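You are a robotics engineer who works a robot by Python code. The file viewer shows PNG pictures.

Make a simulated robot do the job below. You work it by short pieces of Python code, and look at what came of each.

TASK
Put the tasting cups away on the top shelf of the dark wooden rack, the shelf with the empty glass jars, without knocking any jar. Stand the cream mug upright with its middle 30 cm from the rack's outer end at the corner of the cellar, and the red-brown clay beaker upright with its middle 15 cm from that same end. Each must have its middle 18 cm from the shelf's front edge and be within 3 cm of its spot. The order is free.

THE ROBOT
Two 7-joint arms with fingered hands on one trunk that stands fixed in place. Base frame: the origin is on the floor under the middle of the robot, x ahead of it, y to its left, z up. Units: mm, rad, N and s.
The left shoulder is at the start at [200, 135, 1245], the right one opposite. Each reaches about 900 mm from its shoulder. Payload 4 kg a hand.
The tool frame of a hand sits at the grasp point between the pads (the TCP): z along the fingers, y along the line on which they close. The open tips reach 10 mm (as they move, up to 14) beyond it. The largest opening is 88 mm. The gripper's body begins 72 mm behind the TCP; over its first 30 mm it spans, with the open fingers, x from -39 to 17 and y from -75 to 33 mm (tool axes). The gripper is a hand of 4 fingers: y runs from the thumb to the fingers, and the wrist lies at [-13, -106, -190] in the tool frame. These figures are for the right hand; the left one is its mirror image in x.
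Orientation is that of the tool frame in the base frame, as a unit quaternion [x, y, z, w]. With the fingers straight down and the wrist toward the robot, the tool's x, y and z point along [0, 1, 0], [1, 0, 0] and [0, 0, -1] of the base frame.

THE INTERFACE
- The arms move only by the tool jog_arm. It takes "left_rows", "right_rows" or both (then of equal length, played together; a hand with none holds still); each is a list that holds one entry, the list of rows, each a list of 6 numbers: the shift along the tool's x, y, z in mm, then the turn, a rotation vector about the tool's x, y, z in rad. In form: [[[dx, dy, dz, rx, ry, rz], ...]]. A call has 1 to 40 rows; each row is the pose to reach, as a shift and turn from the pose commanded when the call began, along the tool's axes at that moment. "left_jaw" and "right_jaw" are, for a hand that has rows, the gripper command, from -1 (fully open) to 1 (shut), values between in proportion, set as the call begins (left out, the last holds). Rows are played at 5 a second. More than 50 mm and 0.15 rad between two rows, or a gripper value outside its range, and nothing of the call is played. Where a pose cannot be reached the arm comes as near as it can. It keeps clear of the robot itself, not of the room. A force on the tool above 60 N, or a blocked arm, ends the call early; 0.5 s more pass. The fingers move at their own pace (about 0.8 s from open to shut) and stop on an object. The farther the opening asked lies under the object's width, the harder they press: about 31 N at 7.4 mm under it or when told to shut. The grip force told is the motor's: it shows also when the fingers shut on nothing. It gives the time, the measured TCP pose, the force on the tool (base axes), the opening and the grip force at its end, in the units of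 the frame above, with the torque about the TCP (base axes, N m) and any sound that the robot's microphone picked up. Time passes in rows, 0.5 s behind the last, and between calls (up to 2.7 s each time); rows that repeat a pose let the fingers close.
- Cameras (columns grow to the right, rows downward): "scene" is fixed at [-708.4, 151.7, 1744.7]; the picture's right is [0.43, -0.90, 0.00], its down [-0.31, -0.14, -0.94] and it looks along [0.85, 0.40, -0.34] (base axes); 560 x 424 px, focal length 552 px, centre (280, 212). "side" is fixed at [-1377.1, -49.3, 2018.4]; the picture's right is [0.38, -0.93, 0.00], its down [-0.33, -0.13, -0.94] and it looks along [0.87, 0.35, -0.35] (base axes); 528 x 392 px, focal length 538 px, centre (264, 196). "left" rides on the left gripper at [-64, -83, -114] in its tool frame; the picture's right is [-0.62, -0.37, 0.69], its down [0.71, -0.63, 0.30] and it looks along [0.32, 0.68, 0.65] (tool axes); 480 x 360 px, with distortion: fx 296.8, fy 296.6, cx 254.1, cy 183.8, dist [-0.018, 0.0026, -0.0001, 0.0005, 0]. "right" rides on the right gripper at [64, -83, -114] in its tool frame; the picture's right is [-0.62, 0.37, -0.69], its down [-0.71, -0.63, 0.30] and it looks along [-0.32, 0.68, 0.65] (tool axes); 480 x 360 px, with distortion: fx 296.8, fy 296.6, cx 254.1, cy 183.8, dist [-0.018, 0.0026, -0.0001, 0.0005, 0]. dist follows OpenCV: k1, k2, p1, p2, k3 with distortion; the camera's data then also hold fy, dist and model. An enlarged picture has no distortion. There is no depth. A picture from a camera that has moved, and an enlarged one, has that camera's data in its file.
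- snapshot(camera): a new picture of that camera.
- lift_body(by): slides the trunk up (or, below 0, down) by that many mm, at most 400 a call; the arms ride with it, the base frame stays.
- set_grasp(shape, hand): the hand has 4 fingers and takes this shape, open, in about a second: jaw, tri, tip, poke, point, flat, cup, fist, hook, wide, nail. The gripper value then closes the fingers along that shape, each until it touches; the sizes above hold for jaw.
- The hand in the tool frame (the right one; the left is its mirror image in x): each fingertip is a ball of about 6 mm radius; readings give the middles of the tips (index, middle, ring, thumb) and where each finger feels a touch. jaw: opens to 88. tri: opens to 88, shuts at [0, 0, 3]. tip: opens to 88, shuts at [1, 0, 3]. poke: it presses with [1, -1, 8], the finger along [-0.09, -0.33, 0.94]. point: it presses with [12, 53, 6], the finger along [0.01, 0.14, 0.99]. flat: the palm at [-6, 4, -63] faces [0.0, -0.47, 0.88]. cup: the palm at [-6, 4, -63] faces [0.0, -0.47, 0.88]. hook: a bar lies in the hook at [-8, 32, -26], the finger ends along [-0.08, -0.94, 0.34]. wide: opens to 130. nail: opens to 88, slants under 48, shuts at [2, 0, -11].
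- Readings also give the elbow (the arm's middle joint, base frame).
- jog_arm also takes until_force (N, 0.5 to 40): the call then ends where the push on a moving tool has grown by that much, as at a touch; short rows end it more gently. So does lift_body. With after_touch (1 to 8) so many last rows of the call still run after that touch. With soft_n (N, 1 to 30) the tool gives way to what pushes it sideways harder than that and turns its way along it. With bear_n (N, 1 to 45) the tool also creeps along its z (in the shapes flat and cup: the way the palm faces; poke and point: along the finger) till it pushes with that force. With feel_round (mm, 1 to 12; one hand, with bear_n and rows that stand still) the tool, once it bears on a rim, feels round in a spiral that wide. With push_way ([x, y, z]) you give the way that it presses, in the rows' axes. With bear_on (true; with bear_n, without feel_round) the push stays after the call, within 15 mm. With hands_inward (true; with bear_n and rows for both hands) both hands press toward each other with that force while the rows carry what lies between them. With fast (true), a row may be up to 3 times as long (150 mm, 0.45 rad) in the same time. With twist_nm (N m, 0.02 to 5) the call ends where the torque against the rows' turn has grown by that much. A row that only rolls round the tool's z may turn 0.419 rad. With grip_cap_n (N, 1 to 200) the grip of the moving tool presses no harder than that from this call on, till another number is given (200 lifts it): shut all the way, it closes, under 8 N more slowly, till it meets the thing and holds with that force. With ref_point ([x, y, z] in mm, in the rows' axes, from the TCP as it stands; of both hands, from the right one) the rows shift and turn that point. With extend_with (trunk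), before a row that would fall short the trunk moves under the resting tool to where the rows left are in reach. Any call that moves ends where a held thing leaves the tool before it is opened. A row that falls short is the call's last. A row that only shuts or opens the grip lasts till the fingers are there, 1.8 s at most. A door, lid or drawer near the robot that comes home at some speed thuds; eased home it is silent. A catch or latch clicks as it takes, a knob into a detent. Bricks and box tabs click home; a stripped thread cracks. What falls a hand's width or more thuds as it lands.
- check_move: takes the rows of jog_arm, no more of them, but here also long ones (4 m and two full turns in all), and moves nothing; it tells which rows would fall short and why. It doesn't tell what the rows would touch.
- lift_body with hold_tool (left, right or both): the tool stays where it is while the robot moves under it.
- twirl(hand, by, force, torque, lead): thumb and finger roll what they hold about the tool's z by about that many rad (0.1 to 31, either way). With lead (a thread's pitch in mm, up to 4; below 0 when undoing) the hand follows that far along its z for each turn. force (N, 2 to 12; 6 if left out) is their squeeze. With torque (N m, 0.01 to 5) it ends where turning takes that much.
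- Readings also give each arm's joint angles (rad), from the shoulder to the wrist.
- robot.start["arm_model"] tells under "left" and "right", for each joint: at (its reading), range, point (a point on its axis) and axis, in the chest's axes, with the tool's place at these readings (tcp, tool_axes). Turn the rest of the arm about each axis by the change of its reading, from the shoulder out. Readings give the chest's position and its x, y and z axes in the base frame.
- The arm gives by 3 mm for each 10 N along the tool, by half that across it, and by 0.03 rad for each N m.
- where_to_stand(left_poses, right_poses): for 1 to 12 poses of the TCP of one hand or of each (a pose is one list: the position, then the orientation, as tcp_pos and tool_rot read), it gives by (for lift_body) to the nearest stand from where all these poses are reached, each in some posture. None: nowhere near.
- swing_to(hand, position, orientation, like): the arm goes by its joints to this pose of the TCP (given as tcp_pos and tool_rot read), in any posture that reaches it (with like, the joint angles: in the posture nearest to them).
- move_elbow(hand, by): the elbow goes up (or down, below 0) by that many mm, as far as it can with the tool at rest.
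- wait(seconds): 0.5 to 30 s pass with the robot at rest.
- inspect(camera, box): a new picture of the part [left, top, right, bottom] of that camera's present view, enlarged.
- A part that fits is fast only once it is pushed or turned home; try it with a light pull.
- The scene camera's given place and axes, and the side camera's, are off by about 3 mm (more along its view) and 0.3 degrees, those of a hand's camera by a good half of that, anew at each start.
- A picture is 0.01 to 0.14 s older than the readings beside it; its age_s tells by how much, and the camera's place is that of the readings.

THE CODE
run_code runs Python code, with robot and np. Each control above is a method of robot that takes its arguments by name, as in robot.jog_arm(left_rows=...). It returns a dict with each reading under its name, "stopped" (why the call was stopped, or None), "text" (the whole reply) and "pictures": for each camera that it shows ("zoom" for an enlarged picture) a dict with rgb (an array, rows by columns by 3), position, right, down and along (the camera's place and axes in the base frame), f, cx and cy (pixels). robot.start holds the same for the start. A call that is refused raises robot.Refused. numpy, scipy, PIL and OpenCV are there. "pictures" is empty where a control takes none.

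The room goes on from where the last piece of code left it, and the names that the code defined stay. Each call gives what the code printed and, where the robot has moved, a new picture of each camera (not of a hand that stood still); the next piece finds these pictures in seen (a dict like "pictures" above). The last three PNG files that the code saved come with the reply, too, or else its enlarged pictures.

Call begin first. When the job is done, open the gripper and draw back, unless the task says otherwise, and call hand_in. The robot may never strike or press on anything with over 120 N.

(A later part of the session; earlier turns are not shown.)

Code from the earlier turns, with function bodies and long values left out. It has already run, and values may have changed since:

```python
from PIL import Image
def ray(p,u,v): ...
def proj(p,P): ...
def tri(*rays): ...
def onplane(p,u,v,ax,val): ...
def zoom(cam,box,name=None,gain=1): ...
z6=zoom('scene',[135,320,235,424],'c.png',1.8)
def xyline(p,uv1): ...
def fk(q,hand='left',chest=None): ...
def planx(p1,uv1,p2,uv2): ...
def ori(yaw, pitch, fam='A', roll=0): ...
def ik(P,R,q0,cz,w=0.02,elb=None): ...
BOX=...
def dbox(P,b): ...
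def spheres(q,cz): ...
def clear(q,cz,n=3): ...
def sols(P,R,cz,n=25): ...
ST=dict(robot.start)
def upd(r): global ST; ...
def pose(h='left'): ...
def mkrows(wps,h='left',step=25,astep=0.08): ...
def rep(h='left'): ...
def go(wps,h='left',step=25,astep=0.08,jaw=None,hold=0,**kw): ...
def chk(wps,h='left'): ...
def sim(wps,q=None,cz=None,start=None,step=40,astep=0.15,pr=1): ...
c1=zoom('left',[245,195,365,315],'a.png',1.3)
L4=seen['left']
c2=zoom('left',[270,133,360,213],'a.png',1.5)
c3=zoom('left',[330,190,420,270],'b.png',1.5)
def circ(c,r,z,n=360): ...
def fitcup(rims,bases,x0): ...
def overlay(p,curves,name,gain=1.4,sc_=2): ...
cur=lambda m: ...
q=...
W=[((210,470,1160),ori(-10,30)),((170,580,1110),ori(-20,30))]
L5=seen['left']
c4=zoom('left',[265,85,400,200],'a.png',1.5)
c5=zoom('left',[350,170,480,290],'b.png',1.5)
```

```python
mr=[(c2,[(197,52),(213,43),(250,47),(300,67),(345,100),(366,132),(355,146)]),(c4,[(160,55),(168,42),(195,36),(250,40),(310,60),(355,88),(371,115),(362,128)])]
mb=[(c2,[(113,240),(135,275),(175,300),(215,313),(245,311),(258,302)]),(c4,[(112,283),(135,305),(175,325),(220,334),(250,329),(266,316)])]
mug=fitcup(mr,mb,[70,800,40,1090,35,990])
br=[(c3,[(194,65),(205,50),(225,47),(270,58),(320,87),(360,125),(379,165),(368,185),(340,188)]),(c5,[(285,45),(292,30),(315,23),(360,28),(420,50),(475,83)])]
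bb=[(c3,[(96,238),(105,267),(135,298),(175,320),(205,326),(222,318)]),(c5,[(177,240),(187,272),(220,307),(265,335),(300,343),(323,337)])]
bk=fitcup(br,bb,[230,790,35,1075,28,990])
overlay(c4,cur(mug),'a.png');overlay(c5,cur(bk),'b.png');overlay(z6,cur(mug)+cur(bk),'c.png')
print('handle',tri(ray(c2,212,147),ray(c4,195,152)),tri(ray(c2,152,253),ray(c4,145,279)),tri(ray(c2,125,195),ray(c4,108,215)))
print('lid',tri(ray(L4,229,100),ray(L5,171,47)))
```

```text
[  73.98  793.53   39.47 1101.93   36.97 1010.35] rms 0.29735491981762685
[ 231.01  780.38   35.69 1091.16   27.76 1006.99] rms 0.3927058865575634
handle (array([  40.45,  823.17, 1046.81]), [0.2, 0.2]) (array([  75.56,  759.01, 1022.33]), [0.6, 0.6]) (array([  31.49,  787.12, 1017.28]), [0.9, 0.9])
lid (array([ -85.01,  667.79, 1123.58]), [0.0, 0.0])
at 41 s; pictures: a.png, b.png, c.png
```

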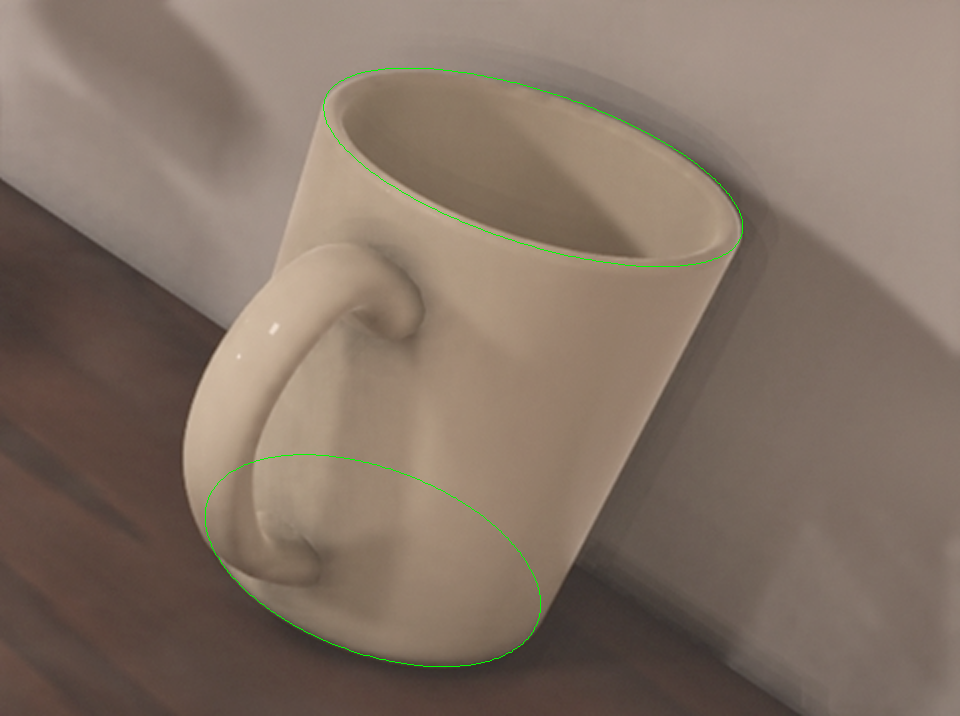

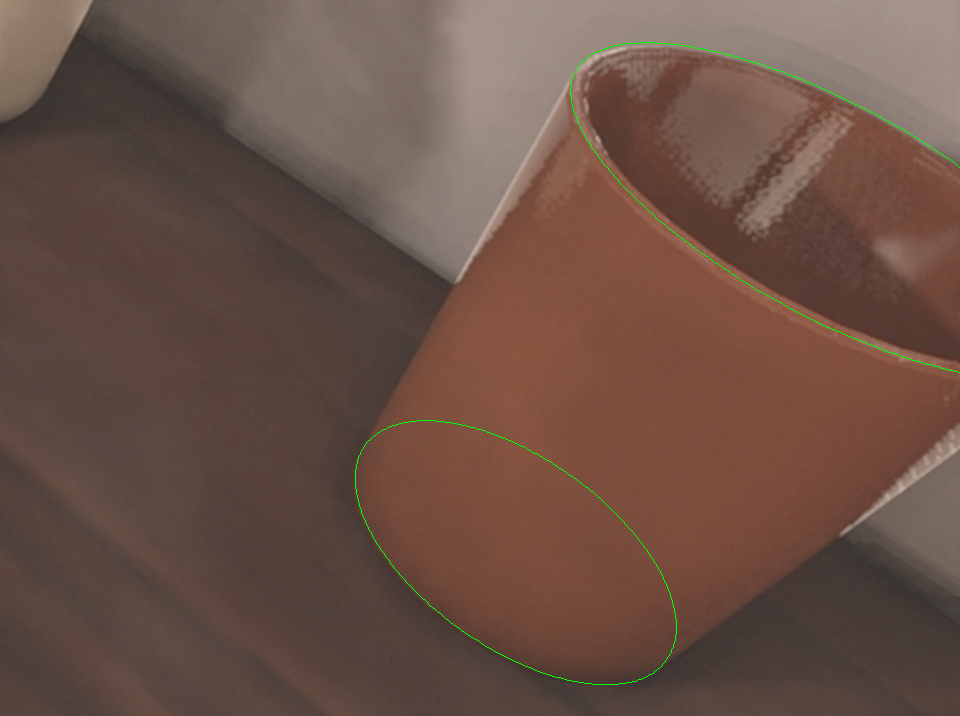

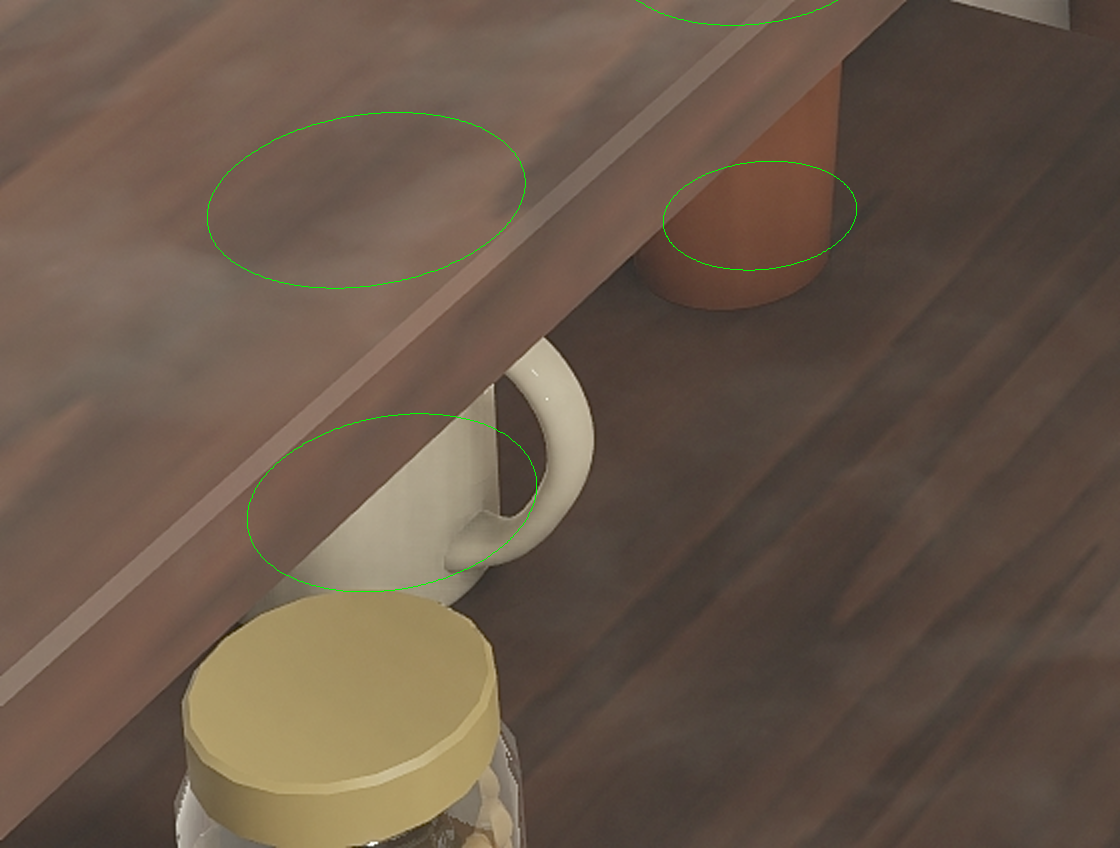

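```python
BOX['jar2']=([-900,622,990],[-42,715,1130])
W=[((120,620,1105),ori(0,45)),((85,690,1110),ori(0,45))]
sim(W,pr=2);chk(W)
r=go(W,step=15,astep=0.06,hold=3)
c6=robot.snapshot(camera='left')['pictures']['left']
overlay(c6,cur(mug),'a.png')
```

```text
[ 137.  607. 1106.] [ 1.16 -0.12 -0.28  1.55 -0.82  1.01  2.08] e0.0 elb [ 186.  133. 1139.] wr [ 223.  442. 1220.] [(80, 'top', 'wrist'), (89, 'post', 'wrist')]
[ 120.  620. 1105.] [ 1.18 -0.01 -0.3   1.4  -0.79  1.15  2.03] e0.0 elb [ 201.  170. 1138.] wr [ 226.  477. 1230.] [(60, 'top', 'wrist'), (77, 'post', 'wrist')]
[  85.  690. 1110.] [ 1.34  0.22 -0.34  1.12 -0.6   1.1   1.85] e0.0 elb [ 212.  247. 1122.] wr [ 191.  547. 1235.] [(55, 'top', 'wrist'), (57, 'jar2', 'hand')]
every row is in reach
left fingertips at the last pose, as now bent (base frame): [[25.0, 692.0, 1116.0], [24.0, 683.0, 1106.0], [23.0, 670.0, 1099.0], [147.0, 688.0, 1115.0]]
stopped None t 44.5 left P [  87.2  691.3 1110. ] z [-0.    0.7  -0.71] y [-1.  0.  0.] F [-0.5, -0.2, 0.8] T [-0.02, -0.02, 0.0] w 104.4 g 0.0
  q [1.309, 0.225, -0.387, 1.114, -0.576, 1.089, 1.833] elbow [214.7, 248.2, 1122.7] chest [200.8, -0.2, 776.9]
  clear [(55, 'jar2', 'hand'), (55, 'top', 'wrist'), (76, 'beaker', 'hand'), (94, 's2', 'hand')]
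at 45 s; pictures: scene, left, side, a.png
```

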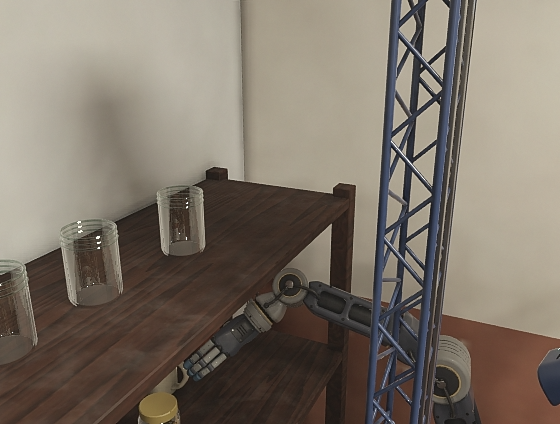

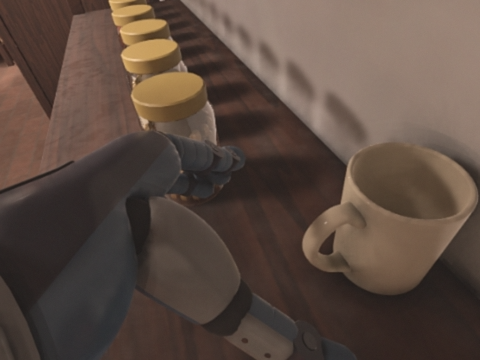

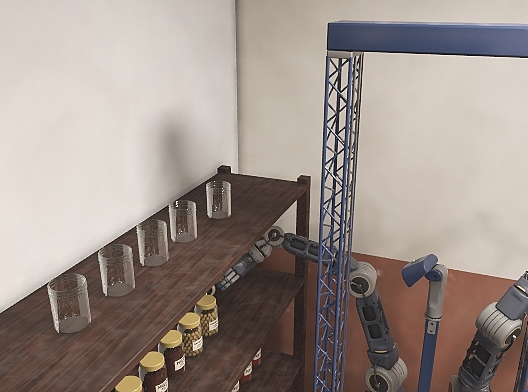

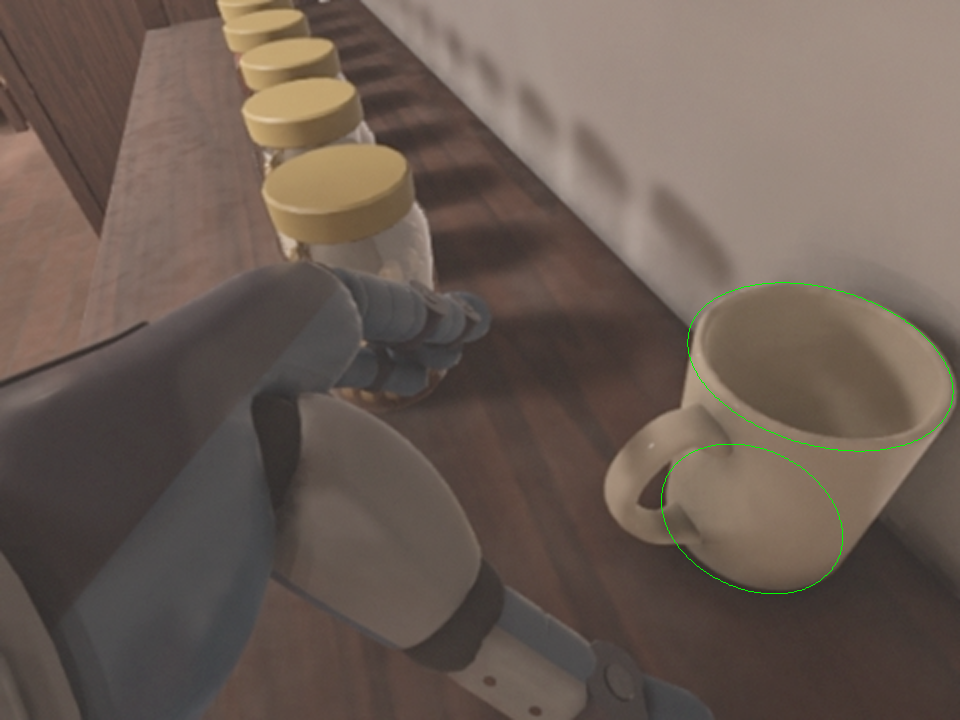

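```python
h=lambda L:[(a/2,b/2) for a,b in L]
mr2=mr+[(c6,h([(690,345),(703,310),(740,288),(790,283),(860,297),(920,333),(952,378),(950,415)]))]
mb2=mb+[(c6,h([(685,550),(720,575),(770,590),(810,584),(835,565)]))]
mug=fitcup(mr2,mb2,mug)
print('handle top',tri(ray(c2,212,147),ray(c4,195,152),ray(c6,715/2,440/2)))
print('handle bot',tri(ray(c2,152,253),ray(c4,145,279),ray(c6,683/2,525/2)))
print('handle out',tri(ray(c1,99,130),ray(z6,288,215),ray(c6,622/2,485/2)))
print('lid',tri(ray(L4,229,100),ray(L5,171,47),ray(c6,168,90)))
overlay(c6,cur(mug),'a.png')
```

```text
[  73.03  795.5    39.66 1100.96   36.94 1008.98] rms 0.3531319114384756
handle top (array([  77.72,  757.4 , 1081.21]), [0.6, 0.7, 0.2])
handle bot (array([  75.21,  758.36, 1022.78]), [1.3, 0.3, 1.3])
handle out (array([  68.01,  729.82, 1055.12]), [2.3, 0.6, 2.5])
lid (array([ -88.62,  670.68, 1121.45]), [0.5, 1.1, 1.5])
at 45 s; pictures: a.png
```

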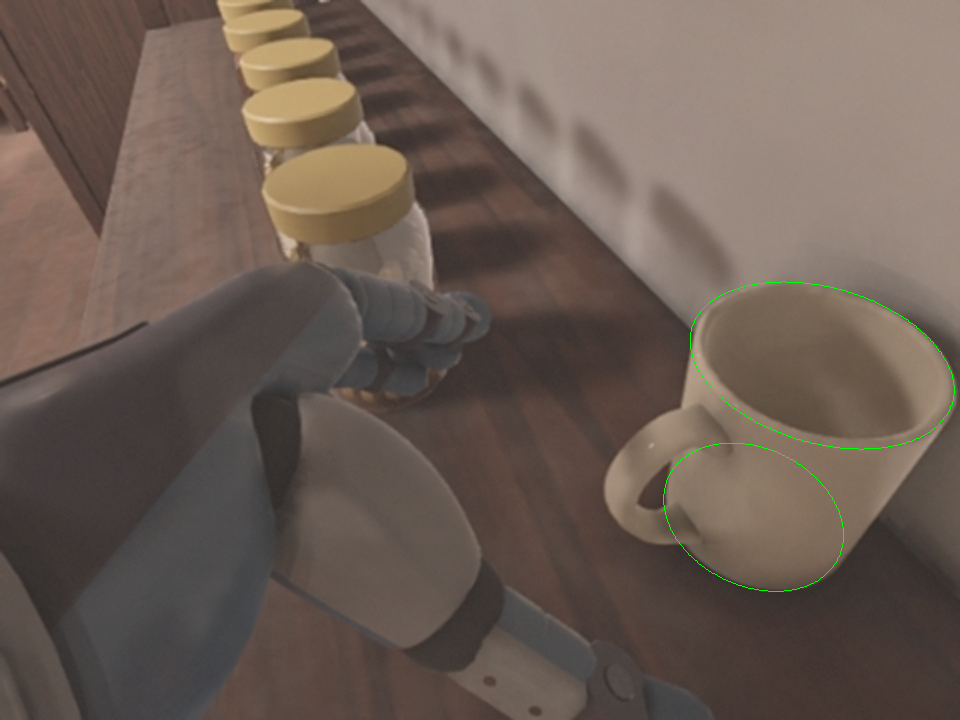

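```python
r=upd(robot.lift_body(by=70,hold_tool='left'));rep()
Rg=ori(0,45)
r=go([((73,700,1110),Rg)],jaw=-0.85,hold=3);print(ST['left_fingertips'])
W=[((73,765,1100),Rg)]
sim(W);chk(W)
r=go(W,step=8,until_force=5,hold=2)
c7=robot.snapshot(camera='left')['pictures']['left']
overlay(c7,cur(mug),'a.png')
```

```text
stopped None t 46.2 left P [  86.8  690.9 1110.3] z [ 0.    0.71 -0.71] y [-1.  0.  0.] F [-0.2, 0.3, -0.2] T [0.01, 0.01, 0.02] w 104.4 g 0.0
  q [1.264, 0.171, -0.398, 1.396, -0.7, 0.92, 2.021] elbow [215.5, 232.7, 1189.8] chest [201.4, 0.6, 842.5]
  clear [(53, 'top', 'wrist'), (55, 'jar2', 'hand'), (76, 'beaker', 'hand'), (93, 's2', 'hand')]
stopped None t 47.1 left P [  71.9  701.9 1108.9] z [-0.    0.71 -0.7 ] y [-1. -0. -0.] F [0.1, 0.7, 0.5] T [0.02, -0.02, 0.01] w 121.6 g 0.1
  q [1.299, 0.206, -0.407, 1.354, -0.654, 0.904, 1.984] elbow [216.0, 241.4, 1189.4] chest [201.4, 0.6, 842.5]
  clear [(42, 'jar2', 'hand'), (54, 'top', 'wrist'), (79, 'beaker', 'hand'), (92, 's2', 'hand')]
[[-5.3, 65.7, -9.0], [9.3, 65.3, -6.5], [22.9, 66.3, -9.5], [-0.9, -67.4, -9.3]]
[  72.  733. 1104.] [ 1.34  0.31 -0.39  1.23 -0.6   0.91  1.95] e0.0 elb [ 217.  275. 1176.] wr [ 179.  590. 1230.] [(46, 'jar2', 'hand'), (59, 'top', 'wrist')]
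[  73.  765. 1100.] [ 1.38  0.41 -0.37  1.09 -0.55  0.94  1.91] e0.0 elb [ 218.  309. 1160.] wr [ 179.  622. 1225.] [(53, 'jar2', 'hand'), (58, 'beaker', 'hand')]
every row is in reach
left fingertips at the last pose, as now bent (base frame): [[8.0, 761.0, 1111.0], [8.0, 753.0, 1099.0], [8.0, 741.0, 1092.0], [141.0, 758.0, 1108.0]]
stopped None t 50.2 left P [  74.1  764.5 1101. ] z [ 0.01  0.71 -0.71] y [-1.  0. -0.] F [0.2, -0.4, 1.3] T [0.02, 0.02, 0.0] w 121.6 g 0.2
  q [1.375, 0.407, -0.389, 1.1, -0.529, 0.93, 1.895] elbow [223.2, 310.0, 1160.9] chest [201.4, 0.7, 842.5]
  clear [(52, 'jar2', 'hand'), (59, 'beaker', 'hand'), (64, 'top', 'wrist'), (82, 'wally', 'hand')]
at 50 s; pictures: scene, right, left, side, a.png
```

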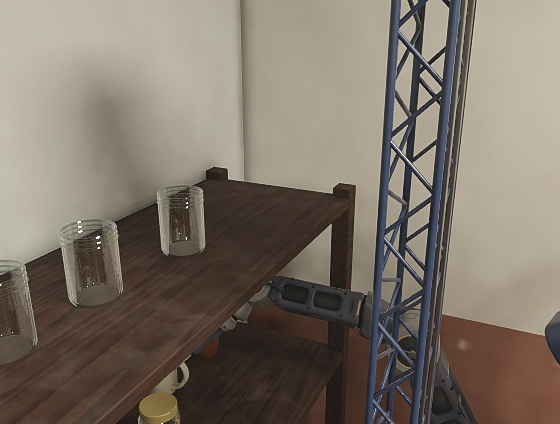

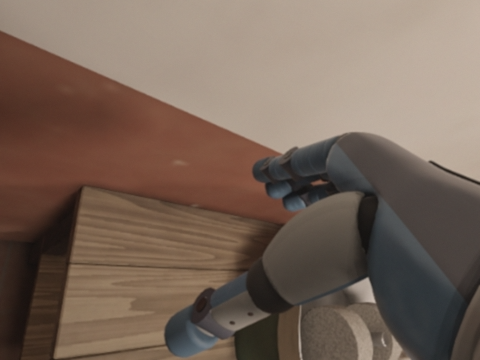

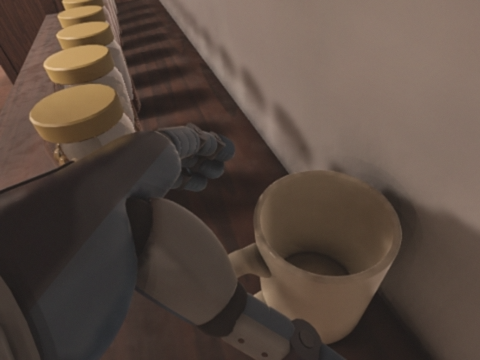

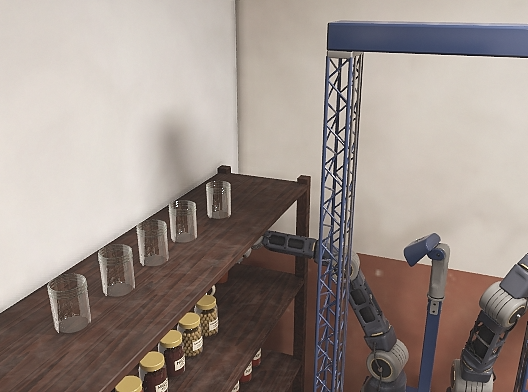

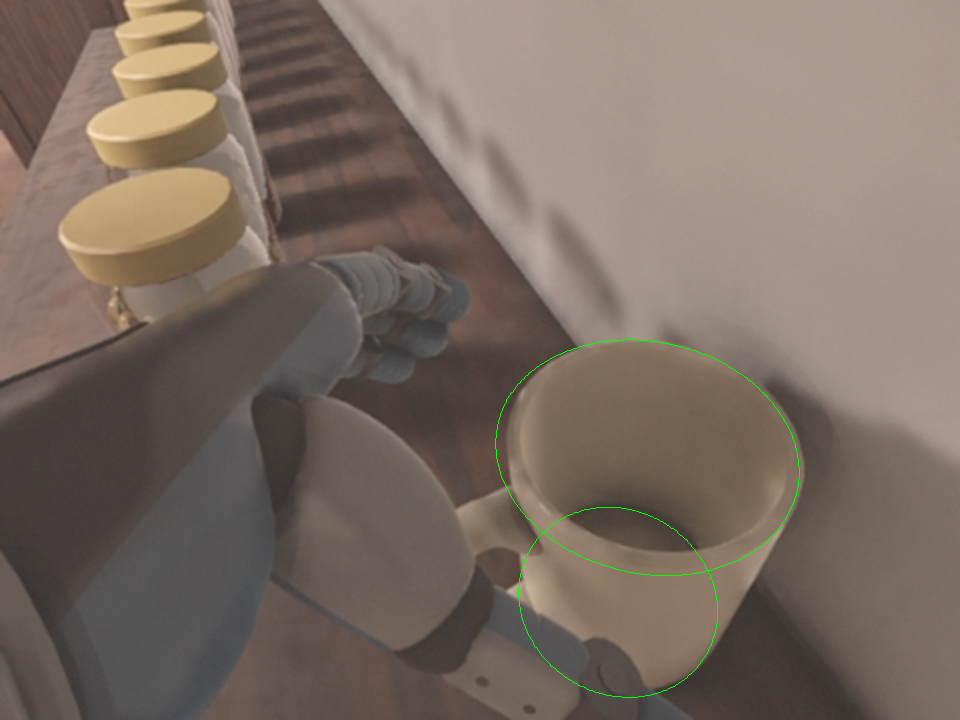

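```python
mr3=mr2+[(c7,h([(507,440),(520,390),(565,352),(630,340),(710,353),(775,400),(803,465),(792,520),(740,562),(660,573),(560,540),(515,490)]))]*2
mug=fitcup(mr3,mb2,mug)
W=[((mug[0],790,1088),Rg),((mug[0],mug[1]+4,1074),Rg)]
chk(W)
r=go(W,step=6,until_force=4,hold=2)
print(r['text'])
```

```text
[  72.41  797.43   39.85 1100.     37.16 1007.65] rms 0.5535721371584659
every row is in reach
left fingertips at the last pose, as now bent (base frame): [[6.0, 798.0, 1084.0], [6.0, 789.0, 1072.0], [6.0, 777.0, 1065.0], [139.0, 795.0, 1081.0]]
stopped None t 52.7 left P [  71.   800.6 1074.1] z [-0.01  0.7  -0.71] y [-1.   -0.    0.01] F [-0.2, 0.2, 0.6] T [0.05, -0.02, 0.0] w 121.6 g 0.0
  q [1.405, 0.527, -0.391, 0.997, -0.499, 0.922, 1.902] elbow [223.9, 346.6, 1135.0] chest [201.4, 0.8, 842.5]
  clear [(47, 'wally', 'hand'), (57, 's2', 'hand'), (61, 'beaker', 'hand'), (68, 'jar2', 'hand')]
t: 52.7
left_tcp_pos: [71.0, 800.6, 1074.1]
left_tool_rot: [0.654, -0.654, -0.271, -0.267]
left_wrist_force: [-0.2, 0.2, 0.6]
left_mean force: [-0.01, 0.17, -0.06]
left_wrist_torque: [0.05, -0.02, 0.0]
left_gripper_width: 121.6
left_finger_force: 0.0
left_shape: wide
left_fingertips: [[-5.3, 65.7, -9.0], [9.3, 65.3, -6.5], [22.9, 66.3, -9.5], [-0.9, -67.4, -9.3]]
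left_joint angles: [1.405, 0.527, -0.391, 0.997, -0.499, 0.922, 1.902]
left_elbow: [223.9, 346.6, 1135.0]
right_tcp_pos: [330.5, -403.0, 1239.2]
right_tool_rot: [0.887, 0.461, 0.001, 0.0]
right_wrist_force: [-0.6, 0.0, -0.3]
right_mean force: [0.16, -0.41, -0.15]
right_wrist_torque: [0.0, 0.0, 0.0]
right_gripper_width: 87.6
right_finger_force: 0.0
right_shape: jaw
right_fingertips: [[5.4, 49.2, 1.4], [-8.5, 50.3, 3.0], [-23.5, 49.5, 0.3], [0.0, -49.2, 0.9]]
right_joint angles: [-0.187, -0.351, -0.846, 1.049, -0.195, 1.669, -0.19]
right_elbow: [107.2, -180.9, 1190.6]
left joints allow a turn about the tool's z of: [2.967, -0.349]
trunk travel left (down, up): [-300.0, 470.0]
chest position: [201.4, 0.8, 842.5]
chest axes: [[1.0, 0.0, -0.0007], [0.0, 1.0, -0.0003], [0.0007, 0.0003, 1.0]]
at 53 s; pictures: scene, left, side
```

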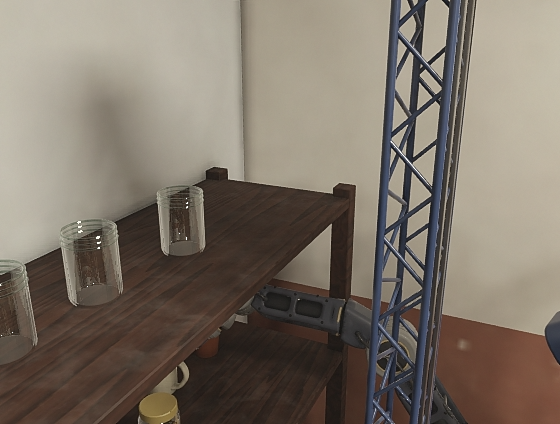

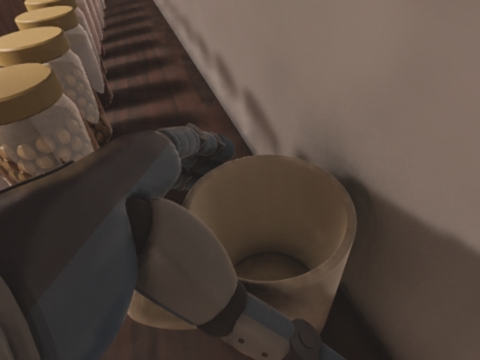

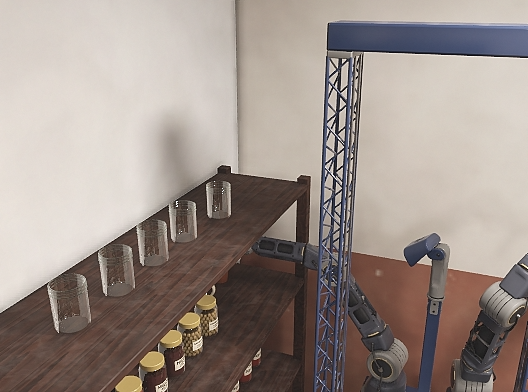

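```python
r=upd(robot.jog_arm(left_rows=[[[0]*6]*3],left_jaw=-0.42,grip_cap_n=20));rep();print(ST['left_fingertips'])
c8=robot.snapshot(camera='left')['pictures']['left'];overlay(c8,cur(mug),'a.png')
r=upd(robot.jog_arm(left_rows=[[[0]*6]*6],left_jaw=0.3,grip_cap_n=20));print(r['text'])
c9=robot.snapshot(camera='left')['pictures']['left'];overlay(c9,cur(mug),'b.png')
```

```text
stopped None t 54.1 left P [  70.7  800.4 1074.4] z [-0.01  0.7  -0.71] y [-1.   -0.    0.01] F [-2.0, 1.0, 0.1] T [-0.01, 0.02, -0.02] w 91.2 g 0.1
  q [1.405, 0.527, -0.391, 0.997, -0.499, 0.922, 1.902] elbow [221.8, 346.5, 1138.7] chest [201.4, 0.7, 842.5]
  clear [(47, 'wally', 'hand'), (57, 's2', 'hand'), (61, 'beaker', 'hand'), (68, 'jar2', 'hand')]
[[-5.3, 52.4, 0.7], [9.2, 51.7, 1.9], [22.3, 51.5, -0.9], [-0.3, -53.6, 0.3]]
t: 55.5
left_tcp_pos: [71.1, 800.3, 1074.6]
left_tool_rot: [-0.654, 0.654, 0.272, 0.268]
left_wrist_force: [-0.3, -0.3, 0.7]
left_mean force: [-0.62, -0.69, 0.11]
left_wrist_torque: [0.03, -0.02, -0.04]
left_gripper_width: 74.2
left_finger_force: 20.1
left_shape: wide
left_fingertips: [[-5.6, 44.5, 2.2], [8.4, 41.3, 2.9], [23.8, 38.2, 0.0], [0.0, -44.8, 2.4]]
left_touch: [[-6.9, 38.2, -18.5], [8.8, 37.5, 3.4], [21.1, 33.8, 0.5], [-1.7, -38.6, -15.5]]
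left_joint angles: [1.403, 0.525, -0.391, 0.998, -0.501, 0.92, 1.904]
left_elbow: [221.8, 346.5, 1138.7]
right_tcp_pos: [330.6, -403.0, 1239.1]
right_tool_rot: [0.887, 0.461, 0.001, 0.0]
right_wrist_force: [-0.7, -0.5, 0.0]
right_mean force: [-0.01, 0.28, 0.0]
right_wrist_torque: [-0.03, 0.0, 0.02]
right_gripper_width: 87.6
right_finger_force: 0.0
right_shape: jaw
right_fingertips: [[5.4, 49.2, 1.4], [-8.5, 50.3, 3.0], [-23.5, 49.5, 0.3], [0.0, -49.2, 0.9]]
right_joint angles: [-0.187, -0.351, -0.846, 1.049, -0.195, 1.669, -0.19]
right_elbow: [107.2, -180.9, 1190.6]
left joints allow a turn about the tool's z of: [2.967, -0.349]
trunk travel left (down, up): [-300.0, 470.0]
chest position: [201.4, 0.7, 842.5]
chest axes: [[1.0, 0.0, -0.0007], [0.0, 1.0, -0.0003], [0.0007, 0.0003, 1.0]]
at 56 s; pictures: scene, left, side, a.png, b.png
```

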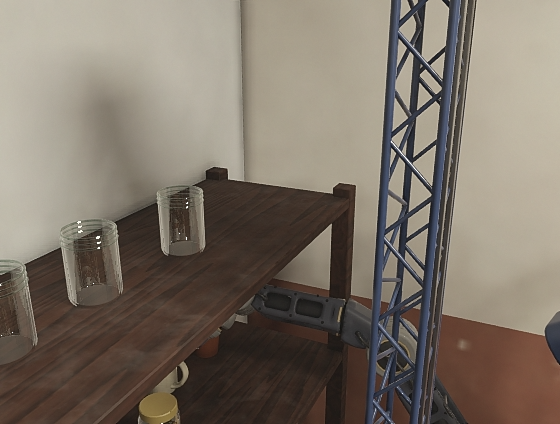

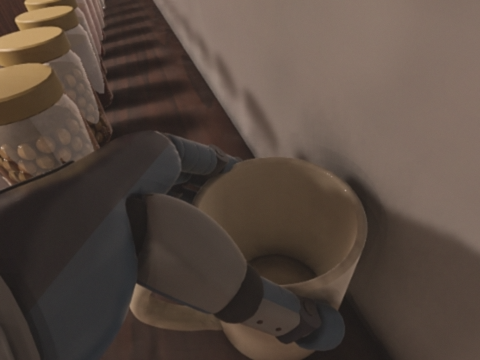

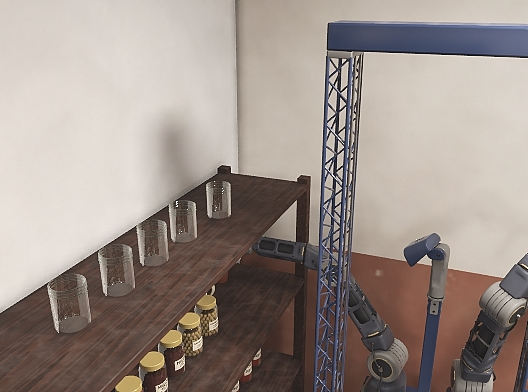

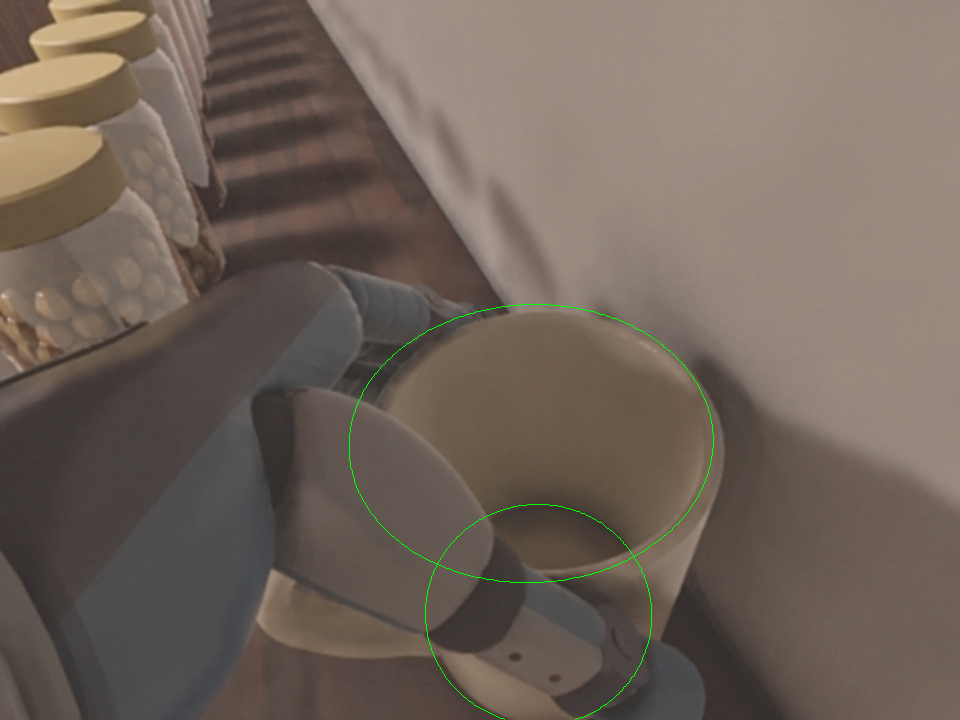

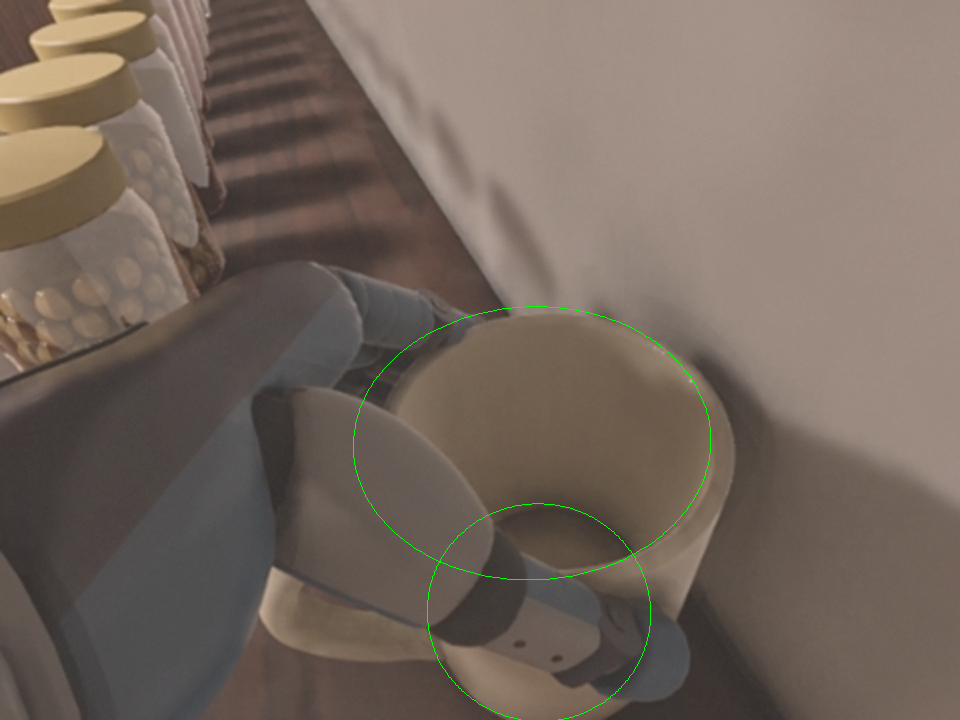

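```python
Pg,Rgm=pose()
r=go([(Pg+[0,-3,25],Rg)],step=5,hold=4);print(ST.get('left_mean force'),ST['left_touch'],ST['left_fingertips'])
c10=robot.snapshot(camera='left')['pictures']['left']
Image.fromarray(np.hstack([(255*(c['rgb']/255.)**(1/1.5)).astype(np.uint8) for c in (c9,c10)])).save('a.png')
zoom('scene',[135,320,235,424],'b.png',1.6)
```

```text
stopped None t 57.6 left P [  71.   799.3 1097.6] z [-0.    0.71 -0.71] y [-1. -0.  0.] F [-0.9, -0.5, -2.4] T [0.04, -0.02, -0.01] w 83.8 g 20.2
  q [1.428, 0.536, -0.377, 0.901, -0.463, 0.99, 1.848] elbow [216.7, 349.2, 1134.4] chest [201.4, 0.8, 842.5]
  clear [(49, 'wally', 'hand'), (62, 'beaker', 'hand'), (66, 'jar2', 'hand'), (67, 'top', 'wrist')]
[0.01, 0.02, -2.91] [[-6.3, 37.1, -18.4], [10.0, 37.6, 3.5], [23.6, 34.2, 0.4], [-0.8, -38.8, -15.0]] [[-5.1, 46.9, 2.9], [10.0, 40.7, 3.2], [23.7, 38.2, 0.6], [2.1, -46.0, 2.5]]
at 58 s; pictures: scene, left, side, a.png, b.png
```

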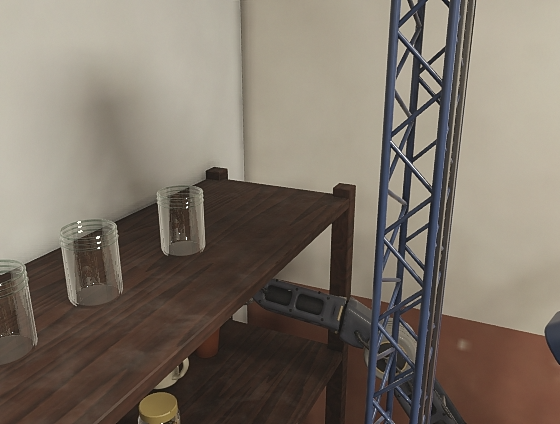

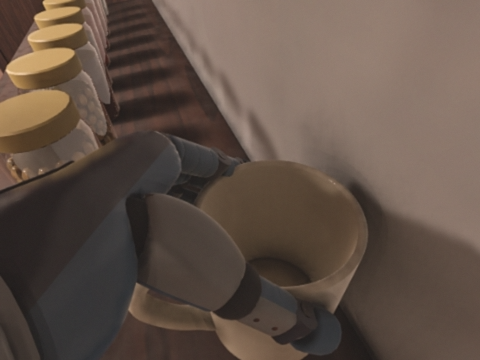

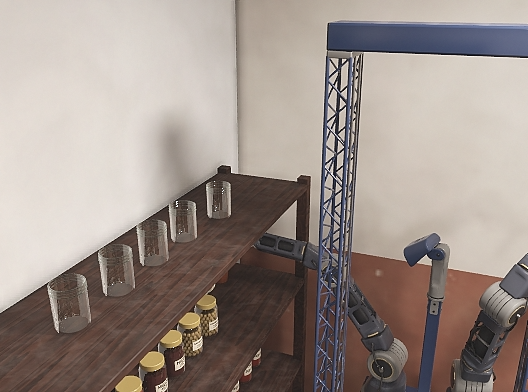

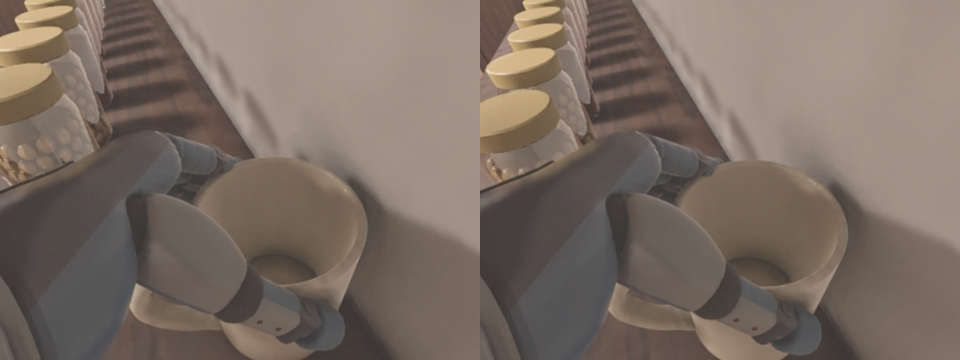

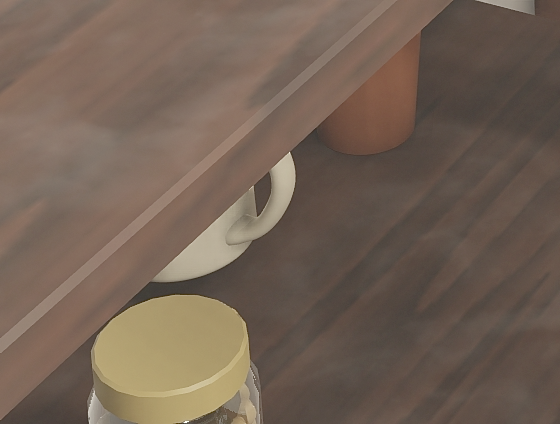

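```python
W=[((75,780,1102),Rg),((95,700,1105),Rg),((100,610,1105),Rg)]
sim(W,pr=3);chk(W)
r=go(W,step=10,hold=2);print(ST.get('left_mean force'),ST['left_touch'])
W=[((135,415,1120),ori(30,45))]
sim(W,pr=2);chk(W)
```

```text
[  75.  780. 1102.] [ 1.39  0.47 -0.39  1.   -0.5   0.97  1.87] e0.0 elb [ 220.  327. 1149.] wr [ 181.  637. 1227.] [(56, 'beaker', 'hand'), (61, 'jar2', 'hand')]
[  95.  700. 1105.] [ 1.22  0.2  -0.42  1.38 -0.7   0.93  2.04] e0.0 elb [ 220.  238. 1189.] wr [ 201.  557. 1230.] [(58, 'top', 'wrist'), (61, 'beaker', 'hand')]
[ 100.  610. 1105.] [ 1.15 -0.08 -0.36  1.68 -0.89  0.99  2.19] e0.0 elb [ 189.  147. 1205.] wr [ 206.  467. 1230.] [(60, 'top', 'wrist'), (74, 'jar2', 'hand')]
every row is in reach
left fingertips at the last pose, as now bent (base frame): [[53.0, 614.0, 1108.0], [59.0, 604.0, 1097.0], [62.0, 592.0, 1089.0], [146.0, 608.0, 1104.0]]
stopped None t 62.6 left P [  99.7  607.9 1104.7] z [ 0.    0.7  -0.71] y [-1.  0. -0.] F [-0.3, -0.9, -3.5] T [0.0, -0.03, 0.03] w 76.0 g 20.0
  q [1.098, -0.084, -0.424, 1.679, -0.881, 0.988, 2.176] elbow [187.7, 142.7, 1206.1] chest [201.4, 0.6, 842.5]
  clear [(59, 'top', 'wrist'), (71, 'jar2', 'hand'), (89, 's2', 'hand'), (104, 'post', 'wrist')]
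[-0.1, -0.44, -2.59] [[-7.1, 38.8, -15.0], [9.6, 39.2, 4.1], [21.3, 34.2, 1.9], [-1.6, -38.9, -15.4]]
[ 114.  531. 1111.] [ 1.08 -0.21 -0.25  1.79 -1.    1.32  2.43] e0.0 elb [ 171.  102. 1203.] wr [ 247.  413. 1237.] [(77, 'top', 'wrist'), (87, 'post', 'wrist')]
[ 128.  454. 1117.] [ 1.08 -0.31 -0.1   1.85 -1.    1.63  2.61] e0.0 elb [ 161.   71. 1198.] wr [ 283.  366. 1243.] [(80, 'mast', 'elbow'), (86, 'top', 'hand')]
[ 135.  415. 1120.] [ 1.09 -0.34 -0.02  1.87 -0.97  1.78  2.69] e0.0 elb [ 158.   59. 1195.] wr [ 298.  344. 1245.] [(75, 'mast', 'elbow'), (97, 'top', 'hand')]
every row is in reach
left fingertips at the last pose, as now bent (base frame): [[95.0, 398.0, 1122.0], [102.0, 391.0, 1111.0], [111.0, 383.0, 1104.0], [173.0, 439.0, 1118.0]]
at 63 s; pictures: scene, left, side
```

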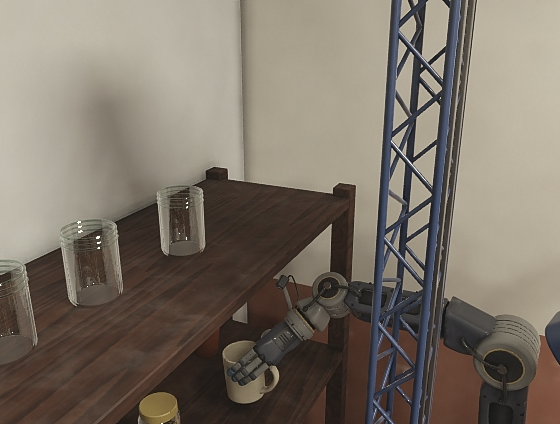

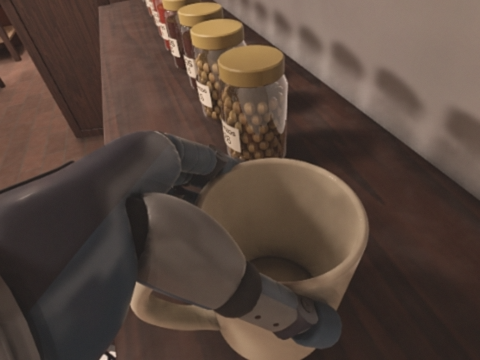

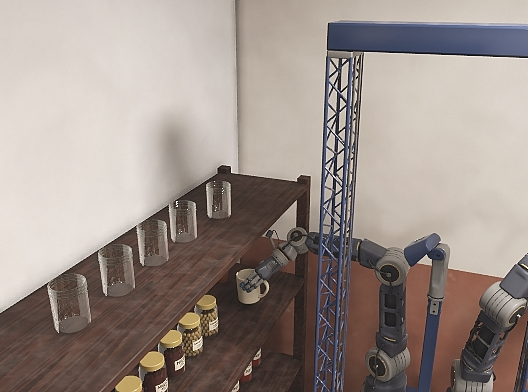

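```python
W=[((150,415,1115),ori(25,45))]
chk(W)
r=go(W,step=10,astep=0.04,hold=2);print(ST.get('left_mean force'),ST['left_touch'])
```

```text
every row is in reach
left fingertips at the last pose, as now bent (base frame): [[109.0, 401.0, 1117.0], [115.0, 394.0, 1106.0], [123.0, 385.0, 1099.0], [190.0, 435.0, 1113.0]]
stopped None t 67.3 left P [ 151.2  414.9 1115.4] z [-0.3   0.64 -0.7 ] y [-0.91 -0.42  0.  ] F [0.4, -0.6, -3.2] T [-0.01, 0.04, -0.04] w 76.5 g 20.1
  q [1.108, -0.374, 0.024, 1.915, -0.962, 1.721, 2.672] elbow [155.0, 47.5, 1194.6] chest [200.3, -0.5, 844.3]
  clear [(71, 'mast', 'elbow'), (106, 'top', 'hand'), (119, 'post', 'hand'), (129, 's2', 'hand')]
[0.02, 0.04, -3.04] [[-6.7, 38.8, -13.1], [10.2, 37.8, 3.6], [21.8, 34.5, 2.0], [-1.5, -38.0, -15.3]]
at 67 s; pictures: scene, left, side
```

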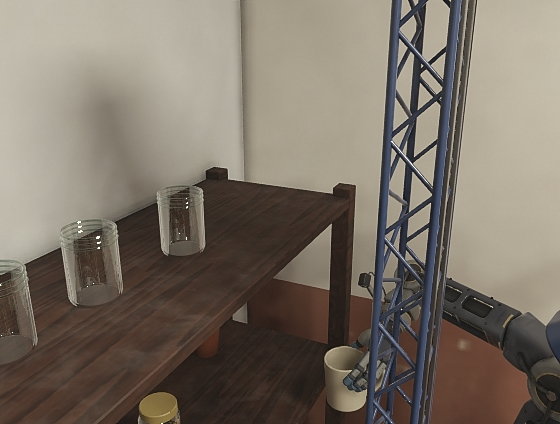

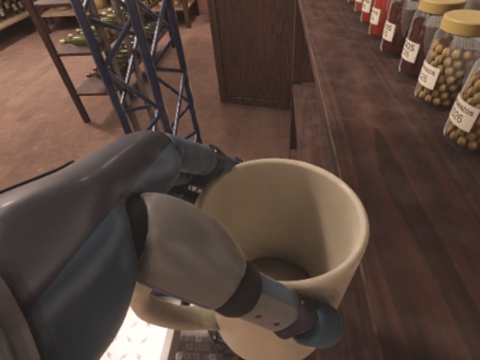

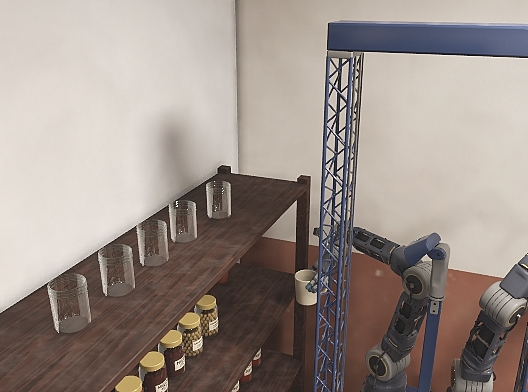

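```python
r=upd(robot.lift_body(by=400,until_force=12));rep();print(ST['left_touch'])
r=upd(robot.wait(seconds=1));rep()
```

```text
stopped None t 92.9 left P [ 152.   414.8 1516.1] z [-0.3   0.64 -0.7 ] y [-0.91 -0.42  0.  ] F [0.3, -0.6, -2.7] T [-0.01, 0.02, 0.0] w 76.6 g 20.0
  q [1.108, -0.374, 0.024, 1.906, -0.962, 1.724, 2.665] elbow [158.3, 48.6, 1592.5] chest [200.7, 0.2, 1240.9]
  clear [(134, 'truss', 'hand'), (145, 'top', 'hand'), (153, 'mast', 'upper'), (187, 'wallx', 'wrist')]
[[-6.1, 38.1, -13.6], [10.3, 37.8, 4.6], [22.1, 33.9, 1.8], [-0.6, -39.5, -10.3]]
stopped None t 93.9 left P [ 152.   414.8 1516.1] z [-0.3   0.64 -0.7 ] y [-0.91 -0.42  0.  ] F [-0.2, -0.1, -4.0] T [0.0, -0.02, 0.01] w 76.6 g 19.9
  q [1.108, -0.374, 0.024, 1.906, -0.963, 1.724, 2.665] elbow [158.3, 48.6, 1592.5] chest [200.7, 0.2, 1240.9]
  clear [(133, 'truss', 'hand'), (145, 'top', 'hand'), (153, 'mast', 'upper'), (187, 'wallx', 'wrist')]
at 94 s; pictures: scene, right, left, side
```

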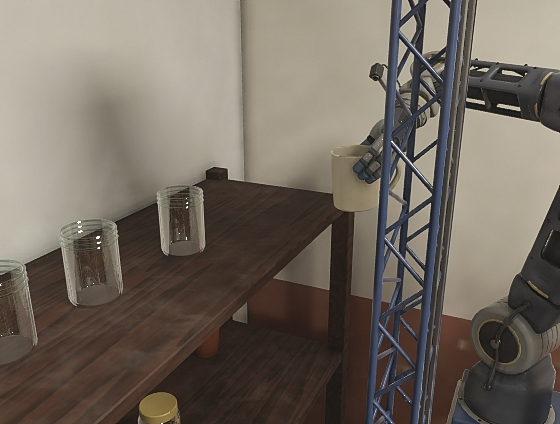

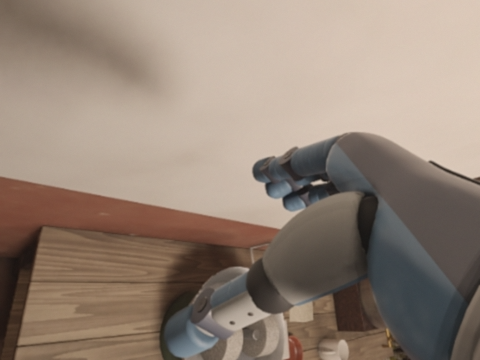

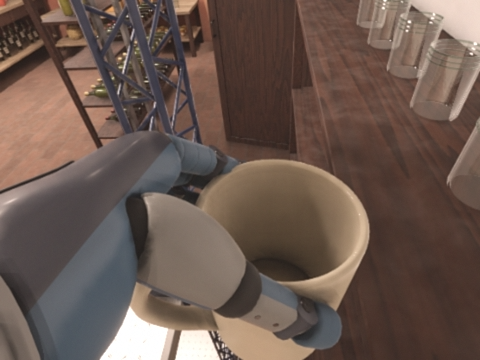

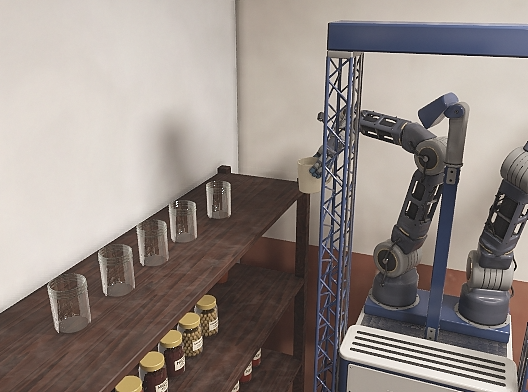

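```python
W=[((155,560,1505),ori(32,45)),((150,670,1485),ori(40,45))]
sim(W,pr=2);chk(W)
r=go(W,step=12,astep=0.04,hold=3);print(ST.get('left_mean force'),ST['left_touch'])
s1=zoom('scene',[145,140,305,270],'a.png',1.2)
s2=zoom('side',[195,140,295,230],'b.png',1.2)
```

```text
[ 154.  487. 1511.] [ 1.14 -0.16 -0.02  1.74 -0.97  1.68  2.7 ] e0.0 elb [ 190.  117. 1603.] wr [ 315.  412. 1636.] [(117, 'top', 'hand'), (162, 'jarT', 'hand')]
[ 155.  560. 1505.] [ 1.18  0.06 -0.06  1.52 -0.96  1.67  2.69] e0.0 elb [ 219.  191. 1599.] wr [ 321.  495. 1630.] [(106, 'jarT', 'hand'), (107, 'top', 'hand')]
[ 152.  633. 1492.] [ 1.23  0.32 -0.1   1.23 -0.94  1.7   2.66] e0.0 elb [ 244.  275. 1572.] wr [ 323.  584. 1617.] [(68, 'jarT', 'hand'), (93, 'top', 'hand')]
[ 150.  670. 1485.] [ 1.26  0.46 -0.11  1.03 -0.93  1.75  2.62] e0.0 elb [ 254.  321. 1547.] wr [ 323.  629. 1610.] [(66, 'jarT', 'hand'), (87, 'top', 'hand')]
every row is in reach
left fingertips at the last pose, as now bent (base frame): [[111.0, 646.0, 1486.0], [119.0, 641.0, 1475.0], [129.0, 634.0, 1467.0], [181.0, 700.0, 1482.0]]
stopped None t 99.2 left P [ 148.  671. 1486.] z [-0.46  0.54 -0.71] y [-0.77 -0.64  0.  ] F [-0.4, -0.2, -2.4] T [0.01, -0.03, -0.02] w 76.6 g 20.2
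  q [1.258, 0.464, -0.129, 1.031, -0.916, 1.737, 2.616] elbow [252.9, 321.0, 1551.7] chest [200.3, -0.0, 1243.4]
  clear [(62, 'jarT', 'hand'), (88, 'top', 'hand'), (135, 'wally', 'hand'), (171, 'post', 'fore')]
[-0.04, 0.27, -2.54] [[-6.3, 37.7, -12.5], [10.4, 38.3, 4.6], [22.3, 33.8, 2.2], [0.4, -39.6, -10.2]]
at 99 s; pictures: scene, left, side, a.png, b.png
```

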